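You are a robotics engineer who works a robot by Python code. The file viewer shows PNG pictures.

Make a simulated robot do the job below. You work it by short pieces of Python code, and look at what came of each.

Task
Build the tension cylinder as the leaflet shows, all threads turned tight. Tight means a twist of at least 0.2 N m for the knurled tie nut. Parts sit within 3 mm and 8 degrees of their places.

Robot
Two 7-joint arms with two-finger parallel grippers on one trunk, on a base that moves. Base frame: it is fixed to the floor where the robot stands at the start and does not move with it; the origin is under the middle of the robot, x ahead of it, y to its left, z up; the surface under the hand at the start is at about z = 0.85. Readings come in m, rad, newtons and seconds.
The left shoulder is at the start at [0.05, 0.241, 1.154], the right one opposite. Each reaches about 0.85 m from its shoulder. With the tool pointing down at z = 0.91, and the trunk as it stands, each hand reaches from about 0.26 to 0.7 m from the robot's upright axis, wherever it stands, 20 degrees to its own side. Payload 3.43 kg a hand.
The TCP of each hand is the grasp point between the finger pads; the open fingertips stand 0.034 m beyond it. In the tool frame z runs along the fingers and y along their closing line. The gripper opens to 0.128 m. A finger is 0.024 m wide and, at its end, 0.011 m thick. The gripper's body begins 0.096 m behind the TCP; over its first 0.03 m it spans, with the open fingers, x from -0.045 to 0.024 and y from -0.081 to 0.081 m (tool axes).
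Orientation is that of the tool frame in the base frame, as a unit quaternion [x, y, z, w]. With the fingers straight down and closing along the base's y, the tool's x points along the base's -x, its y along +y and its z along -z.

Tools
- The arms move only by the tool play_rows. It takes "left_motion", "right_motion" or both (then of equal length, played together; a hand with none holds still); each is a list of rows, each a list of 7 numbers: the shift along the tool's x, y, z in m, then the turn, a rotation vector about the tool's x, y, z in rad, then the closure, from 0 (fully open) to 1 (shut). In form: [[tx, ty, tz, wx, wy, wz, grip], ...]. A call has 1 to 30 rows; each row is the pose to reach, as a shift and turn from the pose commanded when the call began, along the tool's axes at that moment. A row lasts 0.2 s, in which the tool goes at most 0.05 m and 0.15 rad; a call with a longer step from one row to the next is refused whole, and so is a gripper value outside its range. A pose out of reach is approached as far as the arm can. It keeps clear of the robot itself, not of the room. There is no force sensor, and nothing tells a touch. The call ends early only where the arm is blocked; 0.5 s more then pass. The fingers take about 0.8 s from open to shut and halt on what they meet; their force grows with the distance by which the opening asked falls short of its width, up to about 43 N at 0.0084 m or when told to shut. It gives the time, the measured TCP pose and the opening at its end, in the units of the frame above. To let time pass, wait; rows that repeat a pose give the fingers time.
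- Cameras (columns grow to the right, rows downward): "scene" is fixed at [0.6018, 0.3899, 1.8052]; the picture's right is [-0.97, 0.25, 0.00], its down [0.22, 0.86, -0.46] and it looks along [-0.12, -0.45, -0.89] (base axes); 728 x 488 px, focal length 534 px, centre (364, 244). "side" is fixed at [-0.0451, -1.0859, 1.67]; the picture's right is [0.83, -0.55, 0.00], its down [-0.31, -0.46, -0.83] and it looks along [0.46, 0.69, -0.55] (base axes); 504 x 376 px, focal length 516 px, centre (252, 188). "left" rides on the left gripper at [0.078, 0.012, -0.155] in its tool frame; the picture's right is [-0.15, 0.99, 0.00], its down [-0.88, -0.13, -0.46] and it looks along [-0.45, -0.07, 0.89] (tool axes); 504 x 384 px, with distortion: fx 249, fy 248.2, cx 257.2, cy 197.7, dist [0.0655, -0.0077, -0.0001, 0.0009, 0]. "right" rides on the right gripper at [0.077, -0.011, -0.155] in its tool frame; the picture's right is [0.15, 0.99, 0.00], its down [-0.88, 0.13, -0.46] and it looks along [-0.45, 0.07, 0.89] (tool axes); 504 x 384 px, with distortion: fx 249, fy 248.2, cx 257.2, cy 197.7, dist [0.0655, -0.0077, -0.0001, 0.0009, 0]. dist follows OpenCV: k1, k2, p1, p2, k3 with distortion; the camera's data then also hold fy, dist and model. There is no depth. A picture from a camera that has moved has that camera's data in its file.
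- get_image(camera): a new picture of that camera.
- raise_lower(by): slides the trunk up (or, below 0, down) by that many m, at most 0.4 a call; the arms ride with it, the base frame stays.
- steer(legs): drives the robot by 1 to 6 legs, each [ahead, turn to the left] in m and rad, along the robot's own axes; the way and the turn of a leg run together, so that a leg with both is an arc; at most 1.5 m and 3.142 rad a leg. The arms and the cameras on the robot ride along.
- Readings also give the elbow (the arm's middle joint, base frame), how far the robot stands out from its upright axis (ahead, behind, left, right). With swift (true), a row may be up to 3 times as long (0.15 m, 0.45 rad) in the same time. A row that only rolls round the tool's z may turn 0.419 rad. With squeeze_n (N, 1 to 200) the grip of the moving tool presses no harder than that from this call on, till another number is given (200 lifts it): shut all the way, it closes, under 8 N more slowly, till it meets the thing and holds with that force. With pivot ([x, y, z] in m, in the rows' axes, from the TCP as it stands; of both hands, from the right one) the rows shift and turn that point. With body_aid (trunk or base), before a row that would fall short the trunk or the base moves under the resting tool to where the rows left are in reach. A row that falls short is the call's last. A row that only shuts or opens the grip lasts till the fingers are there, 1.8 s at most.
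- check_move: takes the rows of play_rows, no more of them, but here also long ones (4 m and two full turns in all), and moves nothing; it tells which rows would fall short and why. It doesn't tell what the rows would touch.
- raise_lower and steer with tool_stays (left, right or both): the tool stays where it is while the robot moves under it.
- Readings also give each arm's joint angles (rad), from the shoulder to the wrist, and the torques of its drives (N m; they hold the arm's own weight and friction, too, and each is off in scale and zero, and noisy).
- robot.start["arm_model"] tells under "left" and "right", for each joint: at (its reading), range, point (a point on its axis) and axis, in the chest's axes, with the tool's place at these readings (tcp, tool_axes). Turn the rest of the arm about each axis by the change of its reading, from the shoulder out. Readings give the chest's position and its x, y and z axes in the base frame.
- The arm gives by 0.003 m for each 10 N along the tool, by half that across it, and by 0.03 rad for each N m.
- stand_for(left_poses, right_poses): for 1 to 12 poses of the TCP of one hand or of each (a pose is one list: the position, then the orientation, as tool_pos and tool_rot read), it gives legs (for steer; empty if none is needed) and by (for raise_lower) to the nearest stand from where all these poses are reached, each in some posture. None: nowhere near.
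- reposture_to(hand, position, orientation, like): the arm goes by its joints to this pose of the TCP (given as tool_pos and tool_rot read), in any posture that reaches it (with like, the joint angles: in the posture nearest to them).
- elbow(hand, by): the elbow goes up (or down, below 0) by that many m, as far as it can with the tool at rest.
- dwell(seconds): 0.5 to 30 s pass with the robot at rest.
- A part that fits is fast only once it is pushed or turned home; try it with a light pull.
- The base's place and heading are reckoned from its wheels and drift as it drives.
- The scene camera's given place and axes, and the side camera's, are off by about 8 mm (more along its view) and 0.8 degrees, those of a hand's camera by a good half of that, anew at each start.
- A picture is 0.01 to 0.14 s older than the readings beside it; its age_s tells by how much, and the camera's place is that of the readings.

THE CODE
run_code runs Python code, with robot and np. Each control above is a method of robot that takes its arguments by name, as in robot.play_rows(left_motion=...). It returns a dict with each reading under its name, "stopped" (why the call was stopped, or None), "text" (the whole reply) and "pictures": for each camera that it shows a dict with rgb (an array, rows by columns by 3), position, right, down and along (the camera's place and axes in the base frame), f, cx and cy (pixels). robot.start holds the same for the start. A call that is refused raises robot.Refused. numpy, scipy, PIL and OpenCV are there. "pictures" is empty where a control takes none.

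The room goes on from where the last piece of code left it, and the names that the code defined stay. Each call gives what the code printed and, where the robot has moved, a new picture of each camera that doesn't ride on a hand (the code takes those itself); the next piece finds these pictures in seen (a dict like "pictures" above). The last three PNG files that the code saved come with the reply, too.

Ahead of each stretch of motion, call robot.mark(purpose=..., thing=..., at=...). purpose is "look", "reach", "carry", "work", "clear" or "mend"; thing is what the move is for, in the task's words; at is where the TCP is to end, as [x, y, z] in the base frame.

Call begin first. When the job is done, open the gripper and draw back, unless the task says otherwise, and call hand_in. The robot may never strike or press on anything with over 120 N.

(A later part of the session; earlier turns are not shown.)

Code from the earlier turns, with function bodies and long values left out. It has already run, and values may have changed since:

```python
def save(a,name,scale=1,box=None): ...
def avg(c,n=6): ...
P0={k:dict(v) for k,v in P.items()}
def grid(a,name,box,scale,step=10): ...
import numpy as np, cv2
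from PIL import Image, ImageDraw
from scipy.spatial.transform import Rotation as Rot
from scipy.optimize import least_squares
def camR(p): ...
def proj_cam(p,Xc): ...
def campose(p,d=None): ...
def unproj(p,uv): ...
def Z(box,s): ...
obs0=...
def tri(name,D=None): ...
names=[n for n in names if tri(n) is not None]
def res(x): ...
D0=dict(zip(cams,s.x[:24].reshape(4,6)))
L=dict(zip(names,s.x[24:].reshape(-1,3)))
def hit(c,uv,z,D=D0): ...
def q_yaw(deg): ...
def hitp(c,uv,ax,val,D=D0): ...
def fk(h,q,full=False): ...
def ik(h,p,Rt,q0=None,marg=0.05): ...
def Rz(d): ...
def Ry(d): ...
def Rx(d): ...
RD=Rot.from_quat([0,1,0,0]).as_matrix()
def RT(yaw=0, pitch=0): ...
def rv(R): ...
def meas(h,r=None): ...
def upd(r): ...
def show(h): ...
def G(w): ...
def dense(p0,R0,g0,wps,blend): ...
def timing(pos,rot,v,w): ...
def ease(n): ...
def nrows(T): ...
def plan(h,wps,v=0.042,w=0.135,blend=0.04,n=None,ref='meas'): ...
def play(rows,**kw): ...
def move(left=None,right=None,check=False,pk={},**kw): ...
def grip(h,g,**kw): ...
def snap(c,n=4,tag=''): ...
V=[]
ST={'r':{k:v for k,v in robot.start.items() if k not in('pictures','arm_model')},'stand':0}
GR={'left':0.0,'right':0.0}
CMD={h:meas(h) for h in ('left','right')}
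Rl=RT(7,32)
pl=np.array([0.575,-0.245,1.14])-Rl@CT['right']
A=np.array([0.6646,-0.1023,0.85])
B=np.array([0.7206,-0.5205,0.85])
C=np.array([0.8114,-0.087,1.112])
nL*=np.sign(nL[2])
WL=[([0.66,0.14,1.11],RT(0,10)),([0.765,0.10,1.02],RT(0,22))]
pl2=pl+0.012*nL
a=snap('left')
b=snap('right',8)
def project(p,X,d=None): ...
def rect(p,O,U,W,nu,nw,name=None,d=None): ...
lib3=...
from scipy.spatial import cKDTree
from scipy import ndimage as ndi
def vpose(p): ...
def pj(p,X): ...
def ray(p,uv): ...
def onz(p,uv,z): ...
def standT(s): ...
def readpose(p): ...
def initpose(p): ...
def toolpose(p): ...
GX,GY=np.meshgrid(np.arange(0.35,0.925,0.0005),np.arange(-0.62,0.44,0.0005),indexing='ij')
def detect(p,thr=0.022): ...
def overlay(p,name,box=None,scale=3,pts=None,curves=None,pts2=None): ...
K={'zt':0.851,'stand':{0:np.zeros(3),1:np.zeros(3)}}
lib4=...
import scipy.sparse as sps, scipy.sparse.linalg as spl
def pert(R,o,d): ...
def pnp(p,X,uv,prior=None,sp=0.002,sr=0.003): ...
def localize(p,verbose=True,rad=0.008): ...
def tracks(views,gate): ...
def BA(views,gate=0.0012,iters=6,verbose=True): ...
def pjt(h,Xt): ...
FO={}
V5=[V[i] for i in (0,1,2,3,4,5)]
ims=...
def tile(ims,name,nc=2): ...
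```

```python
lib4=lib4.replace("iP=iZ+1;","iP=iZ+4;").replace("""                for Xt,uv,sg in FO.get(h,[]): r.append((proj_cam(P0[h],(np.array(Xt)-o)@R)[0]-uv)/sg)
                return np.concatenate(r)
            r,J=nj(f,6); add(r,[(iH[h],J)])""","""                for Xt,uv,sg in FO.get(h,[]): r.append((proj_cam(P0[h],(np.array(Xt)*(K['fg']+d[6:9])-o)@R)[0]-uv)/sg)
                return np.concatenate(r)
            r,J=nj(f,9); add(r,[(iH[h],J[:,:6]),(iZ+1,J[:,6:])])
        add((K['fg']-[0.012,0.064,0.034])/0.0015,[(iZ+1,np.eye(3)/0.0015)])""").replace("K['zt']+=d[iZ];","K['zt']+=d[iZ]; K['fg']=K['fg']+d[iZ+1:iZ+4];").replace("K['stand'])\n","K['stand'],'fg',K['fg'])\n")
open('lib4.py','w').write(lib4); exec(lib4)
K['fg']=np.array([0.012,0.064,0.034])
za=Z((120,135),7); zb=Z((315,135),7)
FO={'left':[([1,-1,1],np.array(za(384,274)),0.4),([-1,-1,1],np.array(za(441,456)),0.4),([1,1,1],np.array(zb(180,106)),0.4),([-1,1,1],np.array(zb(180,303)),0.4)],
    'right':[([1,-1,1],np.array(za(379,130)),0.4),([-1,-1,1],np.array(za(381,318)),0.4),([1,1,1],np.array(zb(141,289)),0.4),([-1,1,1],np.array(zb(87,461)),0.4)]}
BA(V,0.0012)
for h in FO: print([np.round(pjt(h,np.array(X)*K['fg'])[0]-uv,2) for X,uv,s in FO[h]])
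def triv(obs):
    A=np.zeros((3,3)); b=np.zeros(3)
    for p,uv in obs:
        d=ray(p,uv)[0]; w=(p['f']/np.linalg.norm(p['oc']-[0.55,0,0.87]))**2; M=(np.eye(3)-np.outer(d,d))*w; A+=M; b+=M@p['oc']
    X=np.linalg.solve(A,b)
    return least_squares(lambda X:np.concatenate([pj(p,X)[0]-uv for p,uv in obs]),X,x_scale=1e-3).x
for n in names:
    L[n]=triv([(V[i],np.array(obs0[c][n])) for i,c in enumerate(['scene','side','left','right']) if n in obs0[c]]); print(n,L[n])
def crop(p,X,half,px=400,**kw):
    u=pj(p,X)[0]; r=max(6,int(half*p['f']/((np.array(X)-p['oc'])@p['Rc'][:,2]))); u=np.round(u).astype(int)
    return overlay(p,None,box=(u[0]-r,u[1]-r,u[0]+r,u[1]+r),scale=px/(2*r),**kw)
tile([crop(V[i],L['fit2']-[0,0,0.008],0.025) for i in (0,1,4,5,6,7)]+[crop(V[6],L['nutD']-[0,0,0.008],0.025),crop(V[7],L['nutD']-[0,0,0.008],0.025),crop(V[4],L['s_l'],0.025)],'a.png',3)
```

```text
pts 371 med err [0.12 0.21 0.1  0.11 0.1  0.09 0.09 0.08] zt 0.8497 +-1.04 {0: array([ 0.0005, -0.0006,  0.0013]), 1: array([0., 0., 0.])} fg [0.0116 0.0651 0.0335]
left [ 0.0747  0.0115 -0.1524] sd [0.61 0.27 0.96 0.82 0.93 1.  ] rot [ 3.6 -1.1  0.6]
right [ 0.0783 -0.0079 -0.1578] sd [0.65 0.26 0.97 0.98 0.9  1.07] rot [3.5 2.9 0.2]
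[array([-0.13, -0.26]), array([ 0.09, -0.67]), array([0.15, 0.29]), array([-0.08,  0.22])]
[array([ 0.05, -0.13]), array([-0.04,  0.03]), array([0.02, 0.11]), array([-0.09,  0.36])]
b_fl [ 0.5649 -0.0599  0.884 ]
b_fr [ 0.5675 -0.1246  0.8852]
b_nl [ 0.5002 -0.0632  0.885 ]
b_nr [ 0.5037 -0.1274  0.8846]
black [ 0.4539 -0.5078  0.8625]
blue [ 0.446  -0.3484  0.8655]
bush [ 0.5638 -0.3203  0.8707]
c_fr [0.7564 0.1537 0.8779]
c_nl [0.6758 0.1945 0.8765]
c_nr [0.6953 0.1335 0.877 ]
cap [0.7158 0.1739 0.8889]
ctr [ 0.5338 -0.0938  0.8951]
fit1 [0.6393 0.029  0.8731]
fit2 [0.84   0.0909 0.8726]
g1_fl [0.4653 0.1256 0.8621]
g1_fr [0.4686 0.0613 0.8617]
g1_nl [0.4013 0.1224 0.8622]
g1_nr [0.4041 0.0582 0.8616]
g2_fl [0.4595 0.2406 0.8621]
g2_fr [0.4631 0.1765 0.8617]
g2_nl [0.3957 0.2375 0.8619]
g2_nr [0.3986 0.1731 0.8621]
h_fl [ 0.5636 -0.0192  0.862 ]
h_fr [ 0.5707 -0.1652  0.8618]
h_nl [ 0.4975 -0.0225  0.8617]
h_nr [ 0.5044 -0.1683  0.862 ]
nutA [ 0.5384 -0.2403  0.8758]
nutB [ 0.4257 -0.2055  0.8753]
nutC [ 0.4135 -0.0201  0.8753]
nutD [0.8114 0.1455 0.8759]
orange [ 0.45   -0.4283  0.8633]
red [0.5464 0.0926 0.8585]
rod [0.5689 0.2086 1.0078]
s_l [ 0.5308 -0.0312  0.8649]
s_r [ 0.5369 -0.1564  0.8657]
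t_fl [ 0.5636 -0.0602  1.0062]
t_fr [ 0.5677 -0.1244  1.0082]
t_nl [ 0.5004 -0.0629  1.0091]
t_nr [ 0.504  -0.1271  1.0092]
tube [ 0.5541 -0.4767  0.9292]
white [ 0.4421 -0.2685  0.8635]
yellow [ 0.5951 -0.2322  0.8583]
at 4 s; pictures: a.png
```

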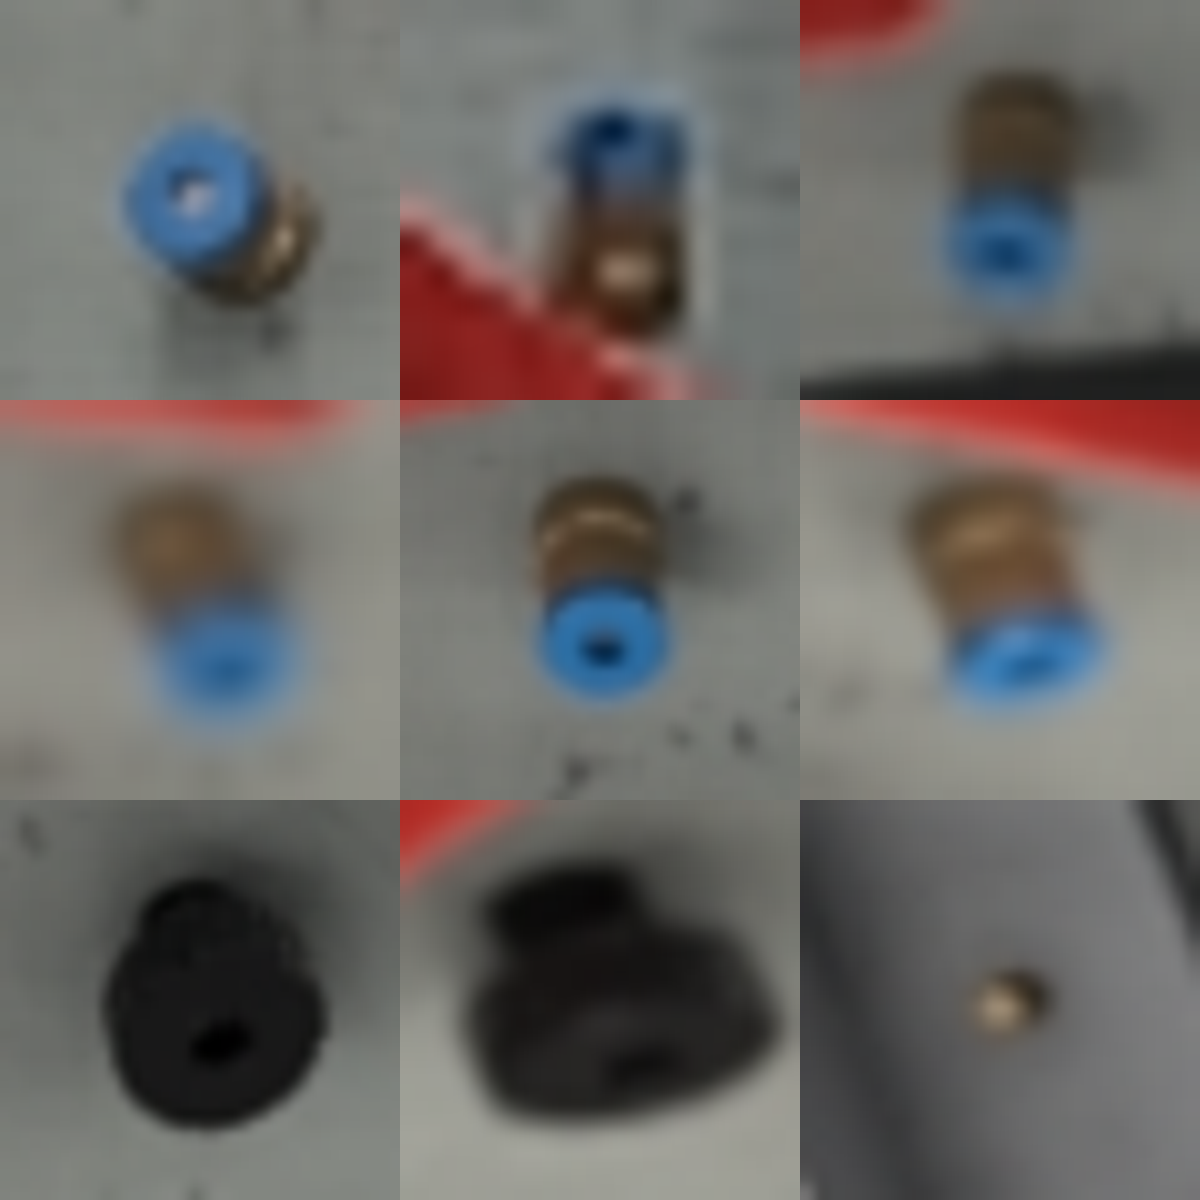

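```python
lib5 = r'''
OFF={h:(np.zeros(3),np.eye(3)) for h in ('left','right')}
def setoff(p):
    h=p['cam']; t,R=toolpose(p); OFF[h]=(t-p['cmd'][0],R@p['cmd'][1].T)
    print('  tool',t,'ypr',np.round(Rot.from_matrix(R@RD.T).as_euler('ZYX',degrees=True),2),'off mm',np.round(OFF[h][0]*1000,2),'mrad',np.round(rv(OFF[h][1])*1000,1))
def cur(h): return CMD[h][0]+OFF[h][0],OFF[h][1]@CMD[h][1]
def go(left=None,right=None,**kw):
    W={}
    for h,x in (('left',left),('right',right)):
        if x is not None: W[h]=[(np.array(w[0])-OFF[h][0],None if len(w)<2 or w[1] is None else OFF[h][1].T@w[1],w[2] if len(w)>2 else None) for w in x]
    return move(ref='cmd',**W,**kw)
def look(h,tag='',n=4,off=True):
    p=snap(h,n,tag); localize(p)
    if off and p['n']>=8: setoff(p)
    return p
def mark(purpose,thing,at): robot.mark(purpose=purpose,thing=thing,at=[float(round(x,4)) for x in at])
FEAT={'lum':np.array([.3,.59,.11]),'blue':np.array([-1,0,1.]),'red':np.array([1,-1,0.]),'green':np.array([-1,1,0.]),'yel':np.array([.5,.5,-1]),'R':np.array([1,0,0.]),'G':np.array([0,1,0.]),'B':np.array([0,0,1.])}
def circ(C,r,a,Rm=None):
    X=np.c_[r*np.cos(a),r*np.sin(a),np.zeros(len(a))]
    return np.array(C)+(X if Rm is None else X@Rm.T)
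def edge(p,uv,nrm,feat,sign,w):
    s=np.arange(-w-0.5,w+0.51,0.25); U=uv[:,None,:]+s[None,:,None]*nrm[:,None,:]
    im=p['rgb'].astype(float)
    if feat=='any':
        pr=np.stack([ndi.map_coordinates(im[...,k],[U[...,1],U[...,0]],order=3,mode='nearest') for k in range(3)],-1); g=np.linalg.norm(pr[:,4:]-pr[:,:-4],axis=2)/1.7
    else:
        pr=ndi.map_coordinates(im@FEAT[feat],[U[...,1],U[...,0]],order=3,mode='nearest'); g=(pr[:,4:]-pr[:,:-4]); g=g*sign if sign else np.abs(g)
    s=s[2:-2]; k=g.argmax(1); ok=(k>0)&(k<len(s)-1); k=np.clip(k,1,len(s)-2); i=np.arange(len(k))
    a,b,c=g[i,k-1],g[i,k],g[i,k+1]; o=np.clip(0.5*(a-c)/(a-2*b+c-1e-9),-1,1)
    Hh,Ww=im.shape[:2]; ok&=(uv[:,0]>3)&(uv[:,0]<Ww-4)&(uv[:,1]>3)&(uv[:,1]<Hh-4)
    return uv+(s[k]+0.25*o)[:,None]*nrm,np.where(ok,b,0)
def fit(model,x0,sig,ws=(3,2,1.5),thr=5,verbose=True,names=None):
    # model(x) -> list of (view, X, Xout, feat, sign); sign>0: brighter outside
    x0=np.array(x0,float); sig=np.array(sig,float); x=x0.copy()
    for w in ws:
        E=[]
        for p,X,Xo,feat,sg in model(x):
            uv=pj(p,X); tg=np.gradient(uv,axis=0); n=np.c_[tg[:,1],-tg[:,0]]; n/=np.linalg.norm(n,axis=1)[:,None]+1e-12
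            n*=np.sign(np.sum(n*(pj(p,Xo)-uv),1))[:,None]
            m,st=edge(p,uv,n,feat,sg,w); ok=st>max(thr,0.25*np.percentile(st,75)); E.append((m,n,ok,np.sqrt(min(1,np.linalg.norm(np.diff(uv,axis=0),axis=1).mean()/1.5))))
        def f(z,raw=False):
            xx=x0+z*sig; r=[(np.sum((pj(c[0],c[1])-m)*n,1)[ok],k) for c,(m,n,ok,k) in zip(model(xx),E)]
            if raw: return [a for a,k in r]
            e=np.concatenate([np.sign(a)*np.sqrt(np.log1p((a/0.35)**2))*0.35/0.25*k for a,k in r]); return np.r_[e,z]
        s=least_squares(f,(x-x0)/sig); x=x0+s.x*sig
    sd=np.sqrt(np.diag(np.linalg.inv(s.jac.T@s.jac)))*sig
    FIT['E']=[(c[0],pj(c[0],c[1]),e[0][e[2]]) for c,e in zip(model(x),E)]; FIT['sd']=sd
    if verbose: print('fit',np.round(x*1000,2),'sd',np.round(sd*1000,2),'res',[(len(a),round(float(np.median(np.abs(a))),2)) for a in f(s.x,True) if len(a)][:12])
    return x
FIT={}
def arc(p,C,r,feat,sign,rng=None,Rm=None,n=60):
    # rng in degrees, 0 = the side facing the camera
    d=p['oc']-np.array(C); d=d if Rm is None else Rm.T@d; a0=np.arctan2(d[1],d[0])
    a=np.linspace(0,2*np.pi,n,endpoint=False) if rng is None else a0+np.radians(np.linspace(rng[0],rng[1],max(6,int(n*(rng[1]-rng[0])/360))))
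    return (p,circ(C,r,a,Rm),circ(C,r*1.05,a,Rm),feat,sign)
def seg(p,A,B,out,feat,sign,n=20):
    X=np.linspace(A,B,n); return (p,X,X+np.array(out)*0.001,feat,sign)
def side(p,C,r,z0,z1,feat,sign,Rm=None,n=16):
    Rm=np.eye(3) if Rm is None else Rm; ax=Rm[:,2]; d=p['oc']-np.array(C); d=d-ax*(d@ax); D=np.linalg.norm(d); d/=D; t=np.cross(ax,d); c=r/D; s_=np.sqrt(max(0,1-c*c))
    return [seg(p,C+r*(c*d+sg*s_*t)+z0*ax,C+r*(c*d+sg*s_*t)+z1*ax,sg*t,feat,sign,n) for sg in (1,-1)]
def fitview(name,px=450,nc=3,pad=8):
    ims=[]
    for pid in dict.fromkeys(e[0]['id'] for e in FIT['E']):
        es=[e for e in FIT['E'] if e[0]['id']==pid]; U=np.concatenate([e[1] for e in es]); c=np.round((U.min(0)+U.max(0))/2).astype(int); r=int((U.max(0)-U.min(0)).max()/2+pad)
        ims.append(overlay(es[0][0],None,box=(c[0]-r,c[1]-r,c[0]+r,c[1]+r),scale=px/(2*r),curves=[e[1] for e in es],pts=np.concatenate([e[2] for e in es])))
    if name: tile(ims,name,min(nc,len(ims)))
    return ims
'''
open('lib5.py','w').write(lib5); exec(lib5)
x=fit(lambda x:[arc(V[i],x[:3],x[3],'blue',-1,(60,300)) for i in (0,4,5,6,7)],[*L['fit2'],0.007],[.003,.003,.003,.002]); fitview('a.png')
F2=x[:3].copy()
setoff(V[6]); setoff(V[7])
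Rg=RT(-10,20); tip=np.array([F2[0],F2[1],0.866])+Rg[:,2]*(0.866-0.860)/np.cos(np.radians(20)); pg=tip-0.034*Rg[:,2]
WL=[(pg-0.05*Rg[:,2],Rg,G(0.04)),(pg,Rg,G(0.036))]
_=go(left=WL,check=True,v=0.03); print(pg)
```

```text
fit [839.91  90.69 873.22   7.27] sd [0.14 0.09 0.19 0.08] res [(40, 0.03), (40, 0.1), (40, 0.04), (40, 0.05), (40, 0.12)]
  tool [0.7659 0.101  1.0206] ypr [  0.   -21.84   0.19] off mm [0.86 0.98 0.6 ] mrad [3.  2.8 1.2]
  tool [ 0.7108 -0.2176  1.055 ] ypr [  7.18 -31.77  -0.05] off mm [ 1.21 -0.14 -0.2 ] mrad [-1.3  3.9  2.7]
7 rows every row is in reach
[0.8306 0.0923 0.8919]
at 4 s; pictures: scene, side, a.png
```

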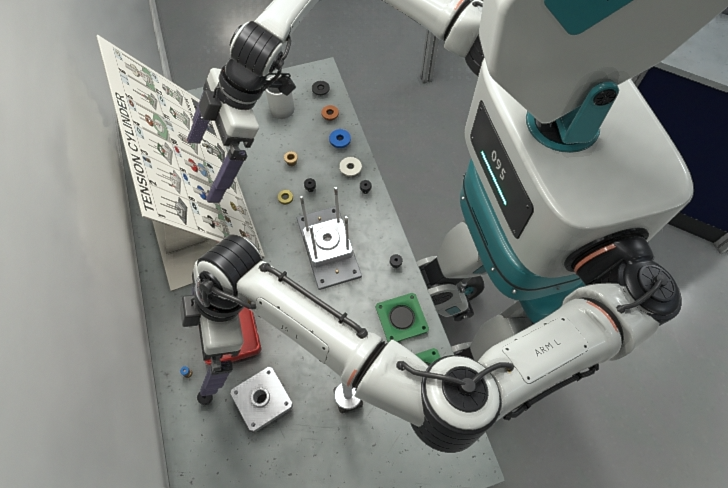

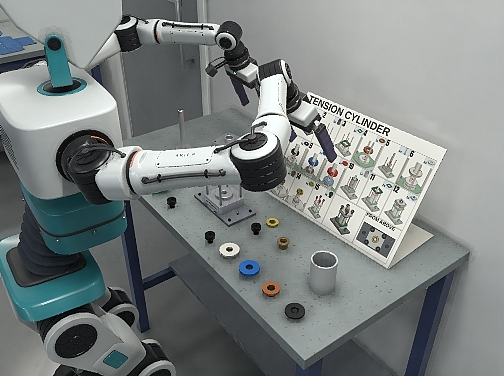

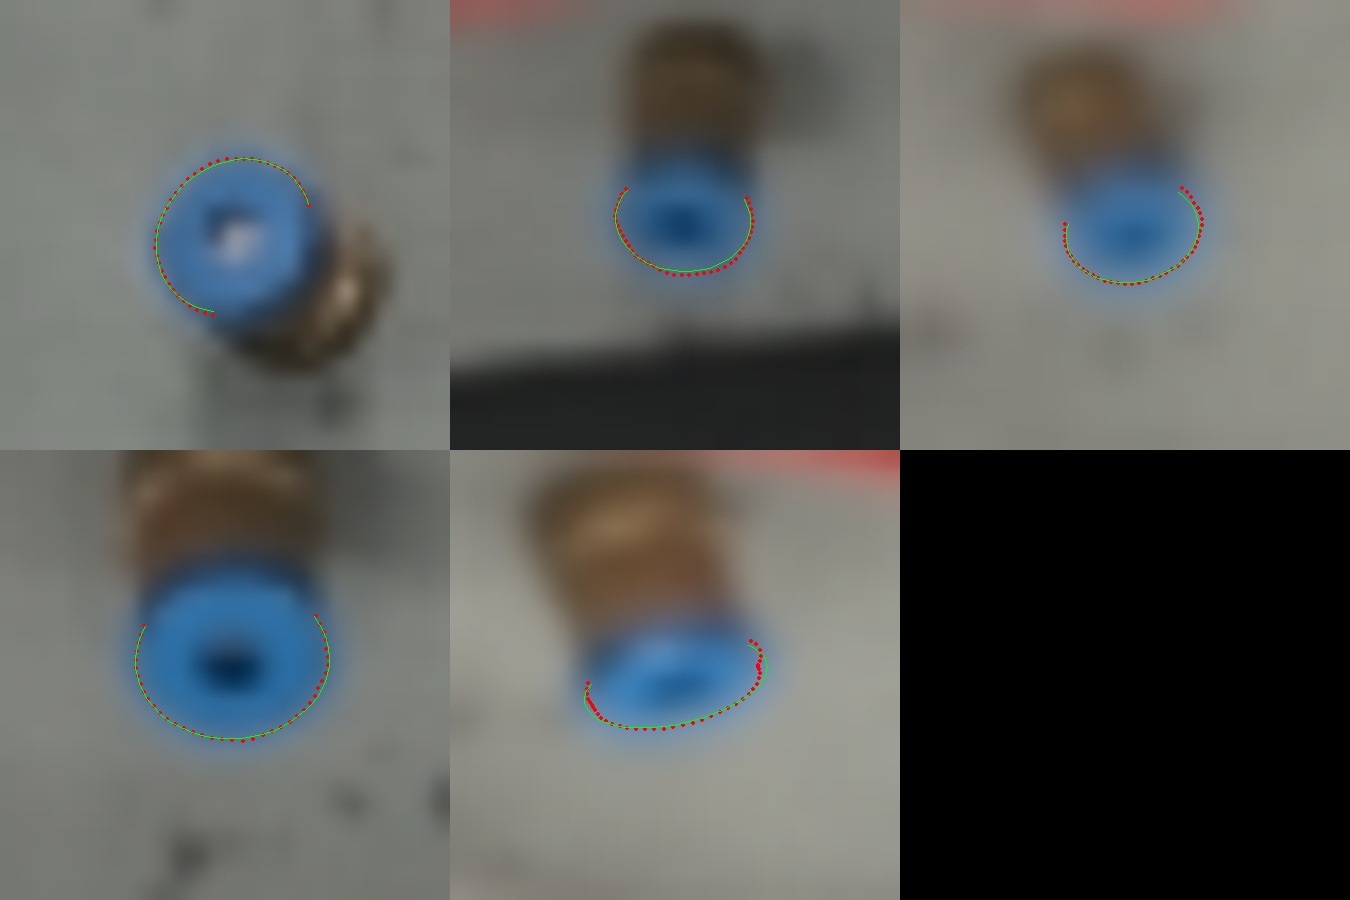

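```python
mark('reach','fitting',pg)
GR['left']=G(0.036)
go(left=[(pg-0.05*Rg[:,2],Rg),(pg,Rg)],v=0.03); show('left')
a=look('left','fit2 pre')
x=fit(lambda x:[arc(p,x[:3],x[3],'blue',-1,(60,300)) for p in (V[6],a)],[*F2,0.0072],[.003,.003,.001,.0005])
t,R=toolpose(a); print('in tool',R.T@(np.array([F2[0],F2[1],0.866])-t))
save(a['rgb'],'l.png',2); crop(a,F2-[0,0,0.01],0.035,900).save('a.png')
```

```text
left t 5.9 p [0.8273 0.0906 0.9081] ypr [ -9.75 -20.85   0.98] w 0.0362 q [1.569, 0.103, -1.705, 0.71, 1.494, -1.166, 0.478] tau [4.46, 0.93, -0.25, 1.76, 0.37, 0.66, 0.14]
   meas-cmd mm [-2.44 -0.75 16.75] mrad [ 16.2 -14.5  11.6] base [0.1318, -0.0017, -0.001] chest [0.127, 0.0007, 1.1538]
view 8 left n 31 / 79 med px 0.16 vs reading mm [ 0.23 -1.07 -1.  ] mrad [-0.4 -0.2 -1. ]
  tool [0.8277 0.0896 0.9065] ypr [ -9.8  -20.85   0.97] off mm [-2.02 -1.79 15.12] mrad [ 16.1 -14.5  10.6]
fit [839.92  90.65 873.23   7.22] sd [0.77 0.14 0.97 0.12] res [(40, 0.04)]
in tool [0.0034 0.0025 0.0421]
at 6 s; pictures: scene, side, l.png, a.png
```

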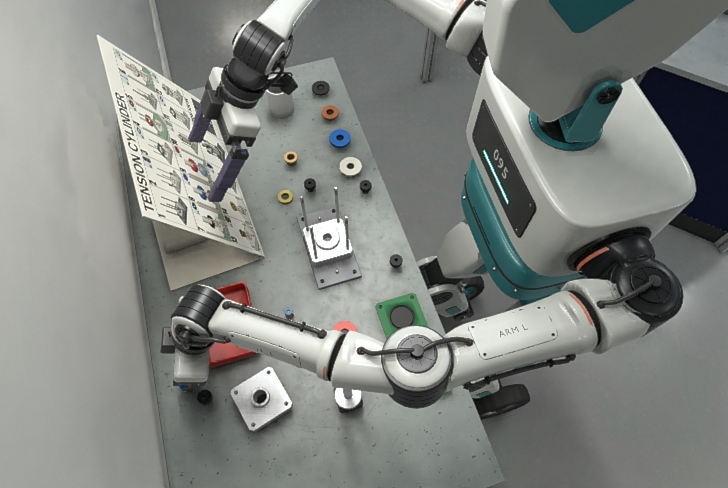

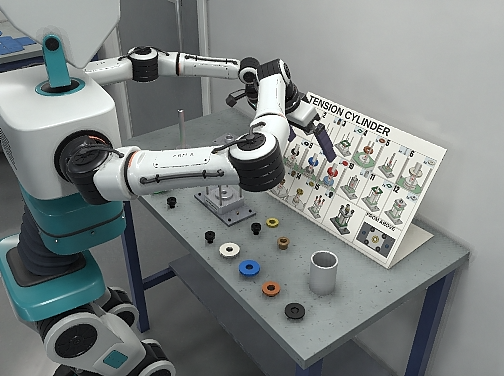

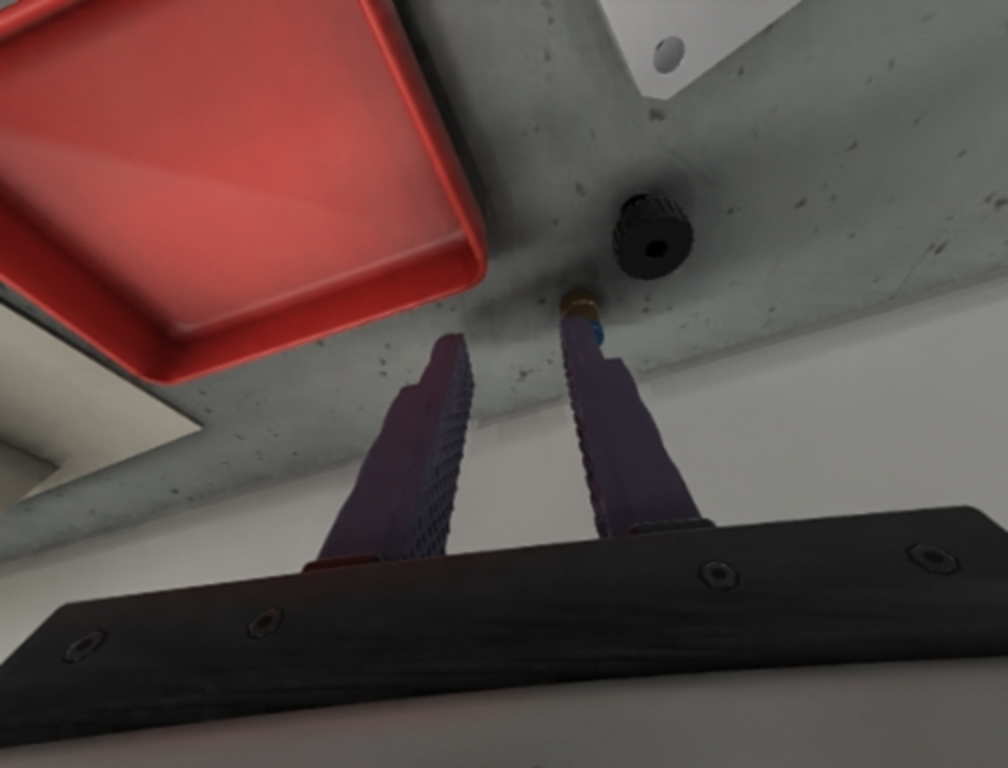

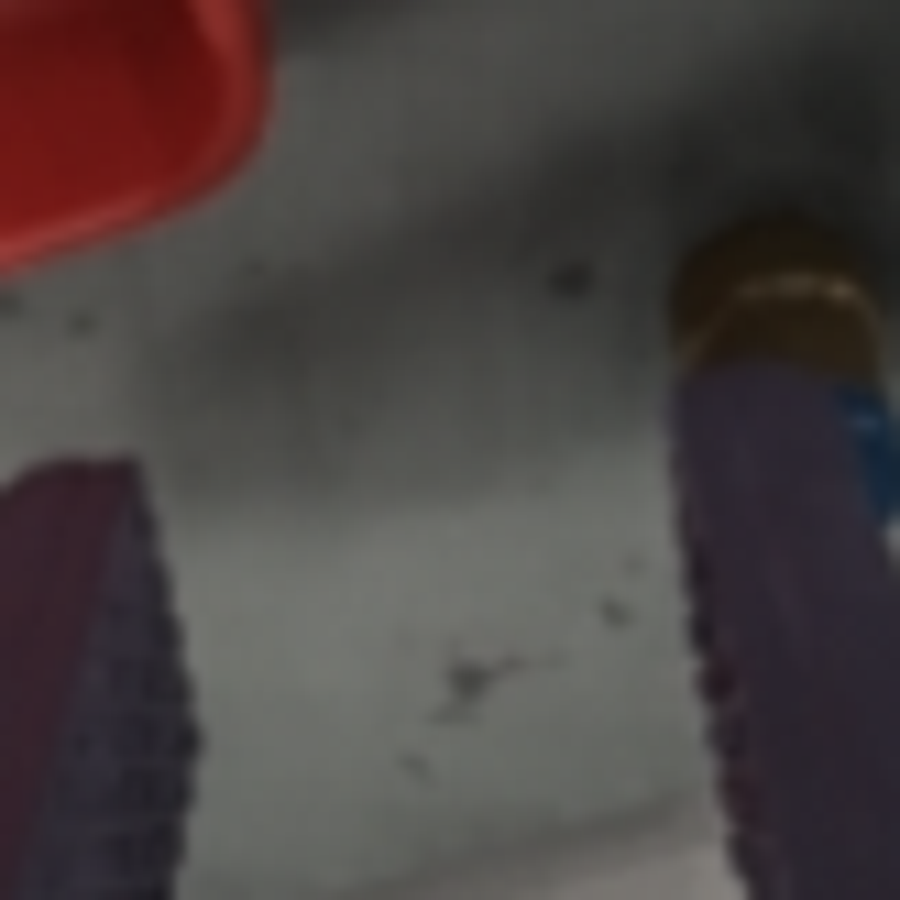

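```python
print(ST['r']['text'])
s8=snap('scene'); initpose(s8); d8=snap('side'); initpose(d8)
pts=np.array([F2,L['nutD'],L['c_fl'] if 'c_fl' in L else L['c_fr'],L['c_fr']])
overlay(a,'a.png',box=(150,0,400,250),scale=4,pts=pj(a,pts),pts2=pj(a,[[F2[0],F2[1],0.85]]))
tile([crop(V[0],F2,0.09,600,pts=pj(V[0],pts)),crop(s8,F2,0.09,600,pts=pj(s8,pts)),crop(V[1],F2,0.12,600,pts=pj(V[1],pts)),crop(d8,F2,0.12,600,pts=pj(d8,pts))],'b.png')
# what was sent
sv=(CMD['left'],OFF['left']); CMD['left']=V[6]['cmd']; setoff(V[6])
W=[(w[0]-OFF['left'][0],OFF['left'][1].T@w[1]) for w in [(pg-0.05*Rg[:,2],Rg),(pg,Rg)]]
rows=plan('left',W,v=0.03,ref='cmd'); p0,R0=CMD['left']
for r_ in rows: print(np.round(r_,4),p0+R0@r_[:3],p0+R0@r_[:3]+R0@Rot.from_rotvec(r_[3:6]).as_matrix()@[0,0,0.034])
CMD['left'],OFF['left']=sv
```

```text
t: 5.9
left_tool_pos: [0.8273, 0.0906, 0.9081]
left_tool_rot: [0.082, 0.98, -0.007, 0.181]
left_gripper_width: 0.0362
left_joint angles: [1.569, 0.103, -1.705, 0.71, 1.494, -1.166, 0.478]
left_joint torques: [4.46, 0.93, -0.25, 1.76, 0.37, 0.66, 0.14]
left_elbow: [0.4905, 0.2516, 1.1505]
right_tool_pos: [0.7078, -0.2185, 1.0562]
right_tool_rot: [-0.06, 0.96, 0.017, 0.274]
right_gripper_width: 0.128
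right_joint angles: [1.873, 0.838, -1.649, 1.761, -1.751, 1.293, -2.304]
right_joint torques: [13.03, -1.11, 6.37, -1.37, -0.38, -0.41, 0.06]
right_elbow: [0.3909, -0.4612, 1.2189]
left joints allow a turn about the tool's z of: [3.316, -2.443]
trunk travel left (down, up): [-0.325, 0.076]
robot x, y, heading: [0.1318, -0.0017, -0.001]
stands out: [0.725, 0.28, 0.319, 0.523]
chest position: [0.127, 0.0007, 1.1538]
chest axes: [[1.0, 0.0, 0.0037], [0.0, 1.0, 0.0004], [-0.0037, -0.0004, 1.0]]
  tool [0.7659 0.101  1.0206] ypr [  0.   -21.84   0.19] off mm [0.86 0.98 0.6 ] mrad [3.  2.8 1.2]
[-0.0016 -0.0007  0.0109  0.0076  0.0037  0.019   0.7188] [0.7706 0.0993 1.0105] [0.7832 0.0991 0.9789]
[-0.0048 -0.002   0.0327  0.0229  0.0111  0.0569  0.7188] [0.7817 0.098  0.9915] [0.7941 0.0973 0.9599]
[-0.0088 -0.0036  0.0599  0.0419  0.0203  0.1044  0.7188] [0.7956 0.0964 0.9678] [0.8076 0.095  0.936 ]
[-0.0119 -0.0053  0.0872  0.0631  0.0306  0.1571  0.7188] [0.8087 0.0947 0.9436] [0.8203 0.0927 0.9117]
[-0.0129 -0.0069  0.1147  0.0655  0.0317  0.1631  0.7188] [0.82   0.0931 0.9185] [0.8315 0.0909 0.8866]
[-0.0122 -0.0081  0.1339  0.0655  0.0317  0.1631  0.7188] [0.8265 0.0919 0.9004] [0.838  0.0898 0.8685]
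[-0.0118 -0.0087  0.1435  0.0655  0.0317  0.1631  0.7188] [0.8297 0.0913 0.8914] [0.8413 0.0892 0.8594]
at 6 s; pictures: a.png, b.png
```

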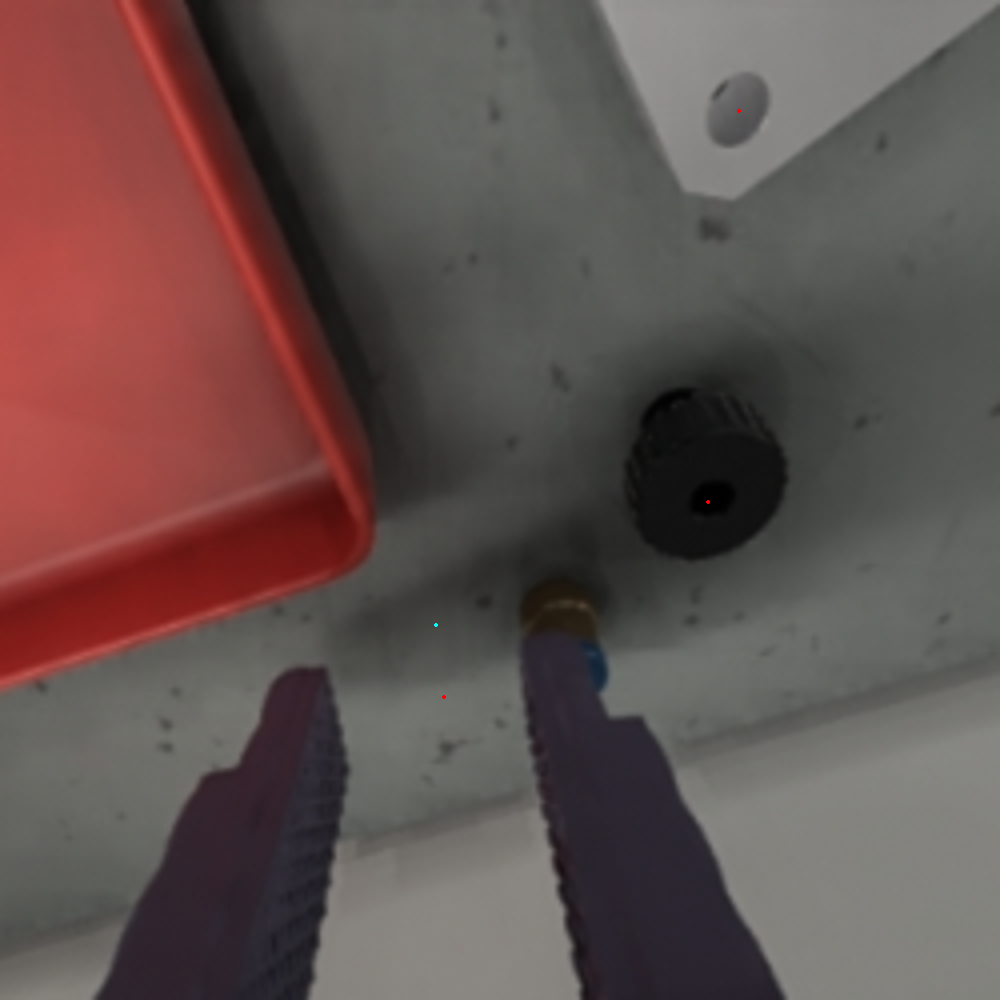

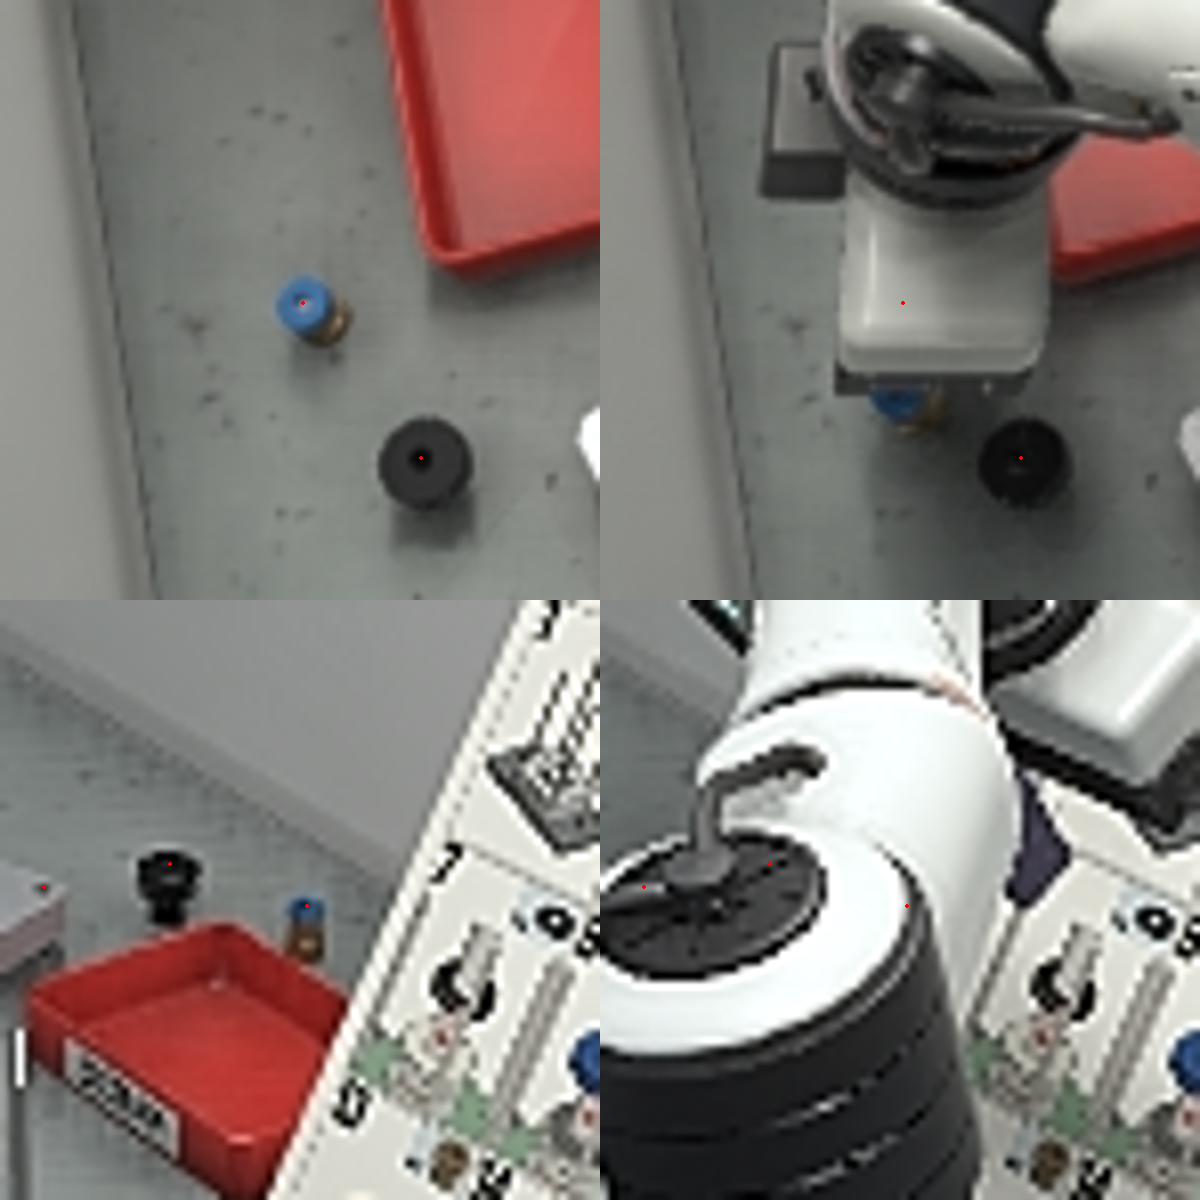

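```python
setoff(V[6])
p0,R0=cur('left'); tgt=p0+[0,0,0.042]
mark('mend','fitting',tgt)
go(left=[(tgt,R0)],v=0.015); show('left')
a=look('left','fit2 again')
save(a['rgb'],'l.png',2)
z=0.876
ims=[]
for p in (V[6],a,V[0],s8):
    uu,ww=np.meshgrid(np.arange(700),np.arange(700)); X=np.c_[0.89-ww.ravel()*0.0002,0.17-uu.ravel()*0.0002,np.full(uu.size,z)]
    m=pj(p,X).astype(np.float32).reshape(700,700,2); im=Image.fromarray(cv2.remap(p['rgb'],m[...,0],m[...,1],cv2.INTER_CUBIC)); d=ImageDraw.Draw(im)
    for k in range(0,700,100): d.line([(k,0),(k,700)],fill=(255,255,0)); d.line([(0,k),(700,k)],fill=(255,255,0))
    ims.append(im)
tile(ims,'a.png')
```

```text
tool [0.7659 0.101  1.0206] ypr [  0.   -21.84   0.19] off mm [0.86 0.98 0.6 ] mrad [3.  2.8 1.2]
left t 7.0 p [0.8311 0.0906 0.9353] ypr [ -9.96 -20.26  -0.32] w 0.0361 q [1.639, 0.112, -1.733, 0.707, 1.587, -1.197, 0.443] tau [19.02, 0.16, 4.38, 0.56, -0.3, 0.16, 0.18]
   meas-cmd mm [ 1.36 -0.75  1.95] mrad [-2.9 -0.7 -0.1] base [0.1319, -0.0018, -0.001] chest [0.1299, -0.0004, 1.1502]
view 11 left n 40 / 93 med px 0.16 vs reading mm [-0.42 -0.09 -1.11] mrad [ 0.4 -0.8 -0.4]
  tool [0.8306 0.0908 0.9338] ypr [ -9.99 -20.35  -0.31] off mm [ 0.89 -0.54  0.46] mrad [-3.  -2.3 -0.5]
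at 7 s; pictures: scene, side, l.png, a.png
```

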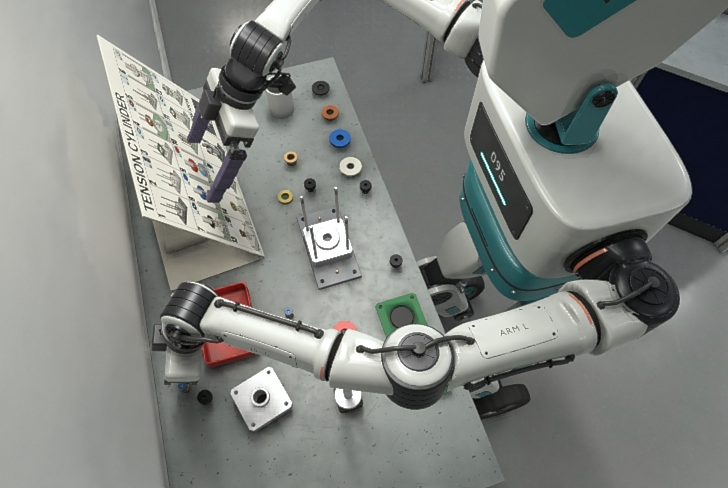

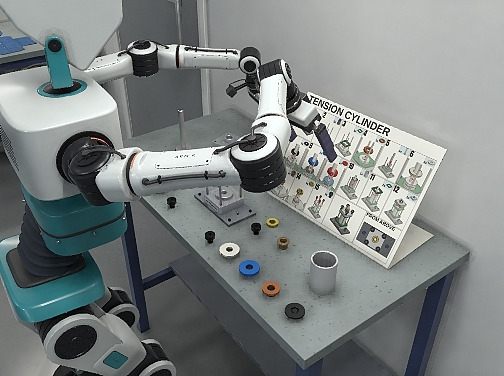

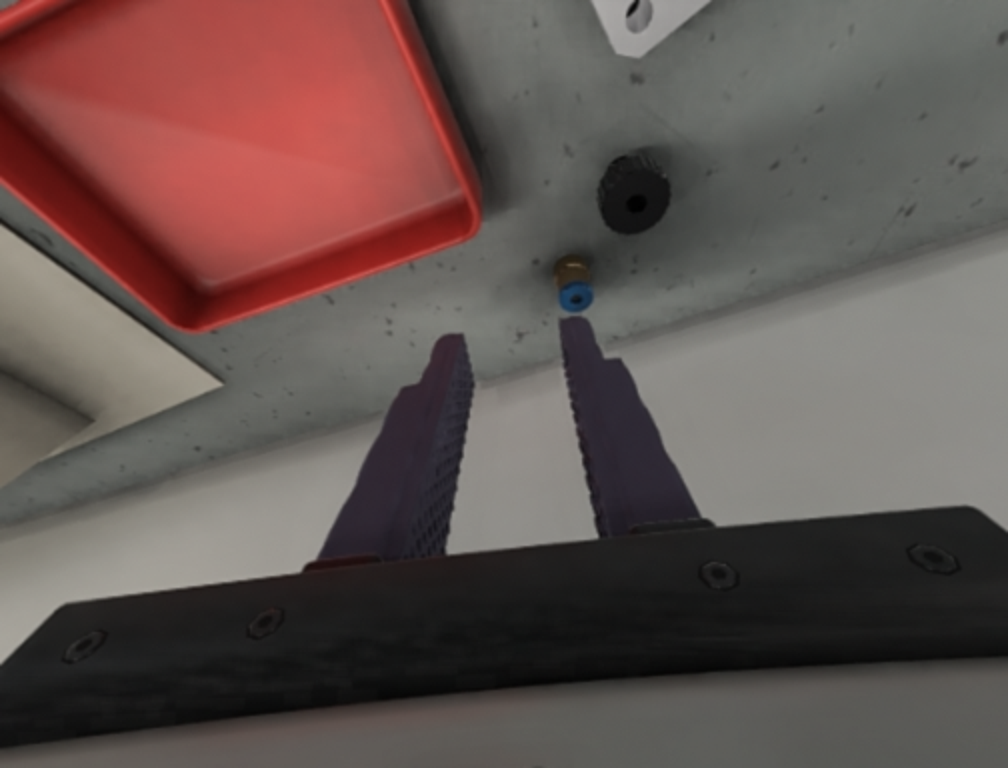

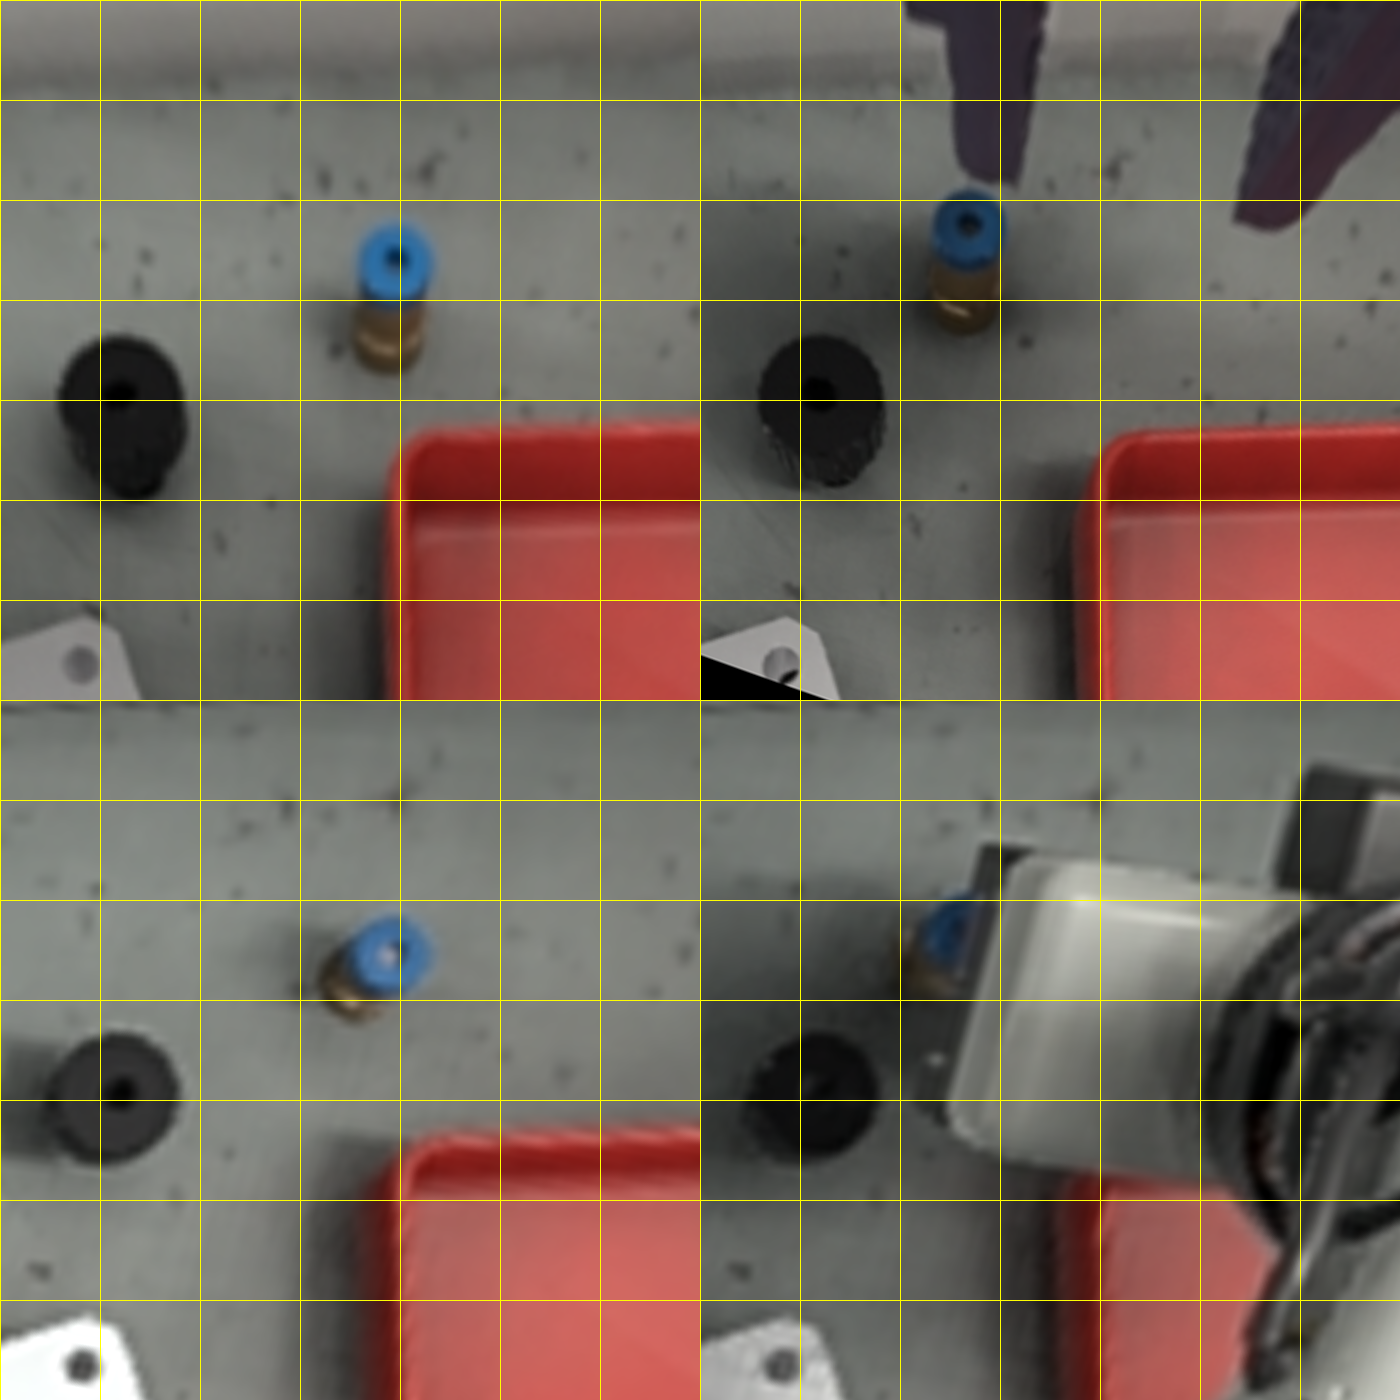

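```python
x=fit(lambda x:[arc(a,[x[0],x[1],0.8732],x[2],'blue',-1,(60,300))],[0.847,0.116,0.0072],[.003,.003,.0005]); fitview('a.png')
F2=np.array([x[0],x[1],0.8732])
Rg=RT(-10,20); tip=np.array([F2[0],F2[1],0.866])+Rg[:,2]*(0.866-0.8585)/np.cos(np.radians(20)); pg=tip-0.034*Rg[:,2]
mark('mend','fitting',pg)
W=[(pg+[-0.004,0,0.032],Rg),(pg,Rg)]
go(left=W,v=0.012,blend=0.012); show('left')
a=look('left','fit2 pre')
x=fit(lambda x:[arc(a,[x[0],x[1],0.8732],x[2],'blue',-1,(60,300))],[*F2[:2],0.0072],[.003,.003,.0005])
t,R=toolpose(a); print('in tool',R.T@(np.array([x[0],x[1],0.866])-t),'tip',t+0.034*R[:,2])
save(a['rgb'],'l.png',2); crop(a,F2-[0,0,0.01],0.03,900).save('a.png')
```

```text
fit [846.54 116.2    7.47] sd [0.13 0.08 0.08] res [(40, 0.12)]
left t 8.7 p [0.8385 0.1187 0.8902] ypr [-10.18 -19.75   0.26] w 0.0361 q [1.553, 0.131, -1.723, 0.653, 1.555, -1.143, 0.374] tau [19.49, 0.24, 3.77, 1.21, -0.35, 0.29, 0.23]
   meas-cmd mm [1.61 0.41 0.21] mrad [ 1.9  1.2 -2.1] base [0.1319, -0.0018, -0.001] chest [0.1299, -0.0005, 1.1503]
view 12 left n 39 / 90 med px 0.21 vs reading mm [-0.79  0.06 -0.98] mrad [ 1.  -1.1 -0.7]
  tool [0.8378 0.1188 0.8891] ypr [-10.24 -19.82   0.28] off mm [ 0.89  0.46 -0.91] mrad [ 2.1 -0.  -2.9]
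fit [847.29 115.98   7.1 ] sd [0.11 0.07 0.06] res [(40, 0.11)]
in tool [-0.0014 -0.0012  0.025 ] tip [0.8492 0.1169 0.8571]
at 9 s; pictures: scene, side, l.png, a.png
```

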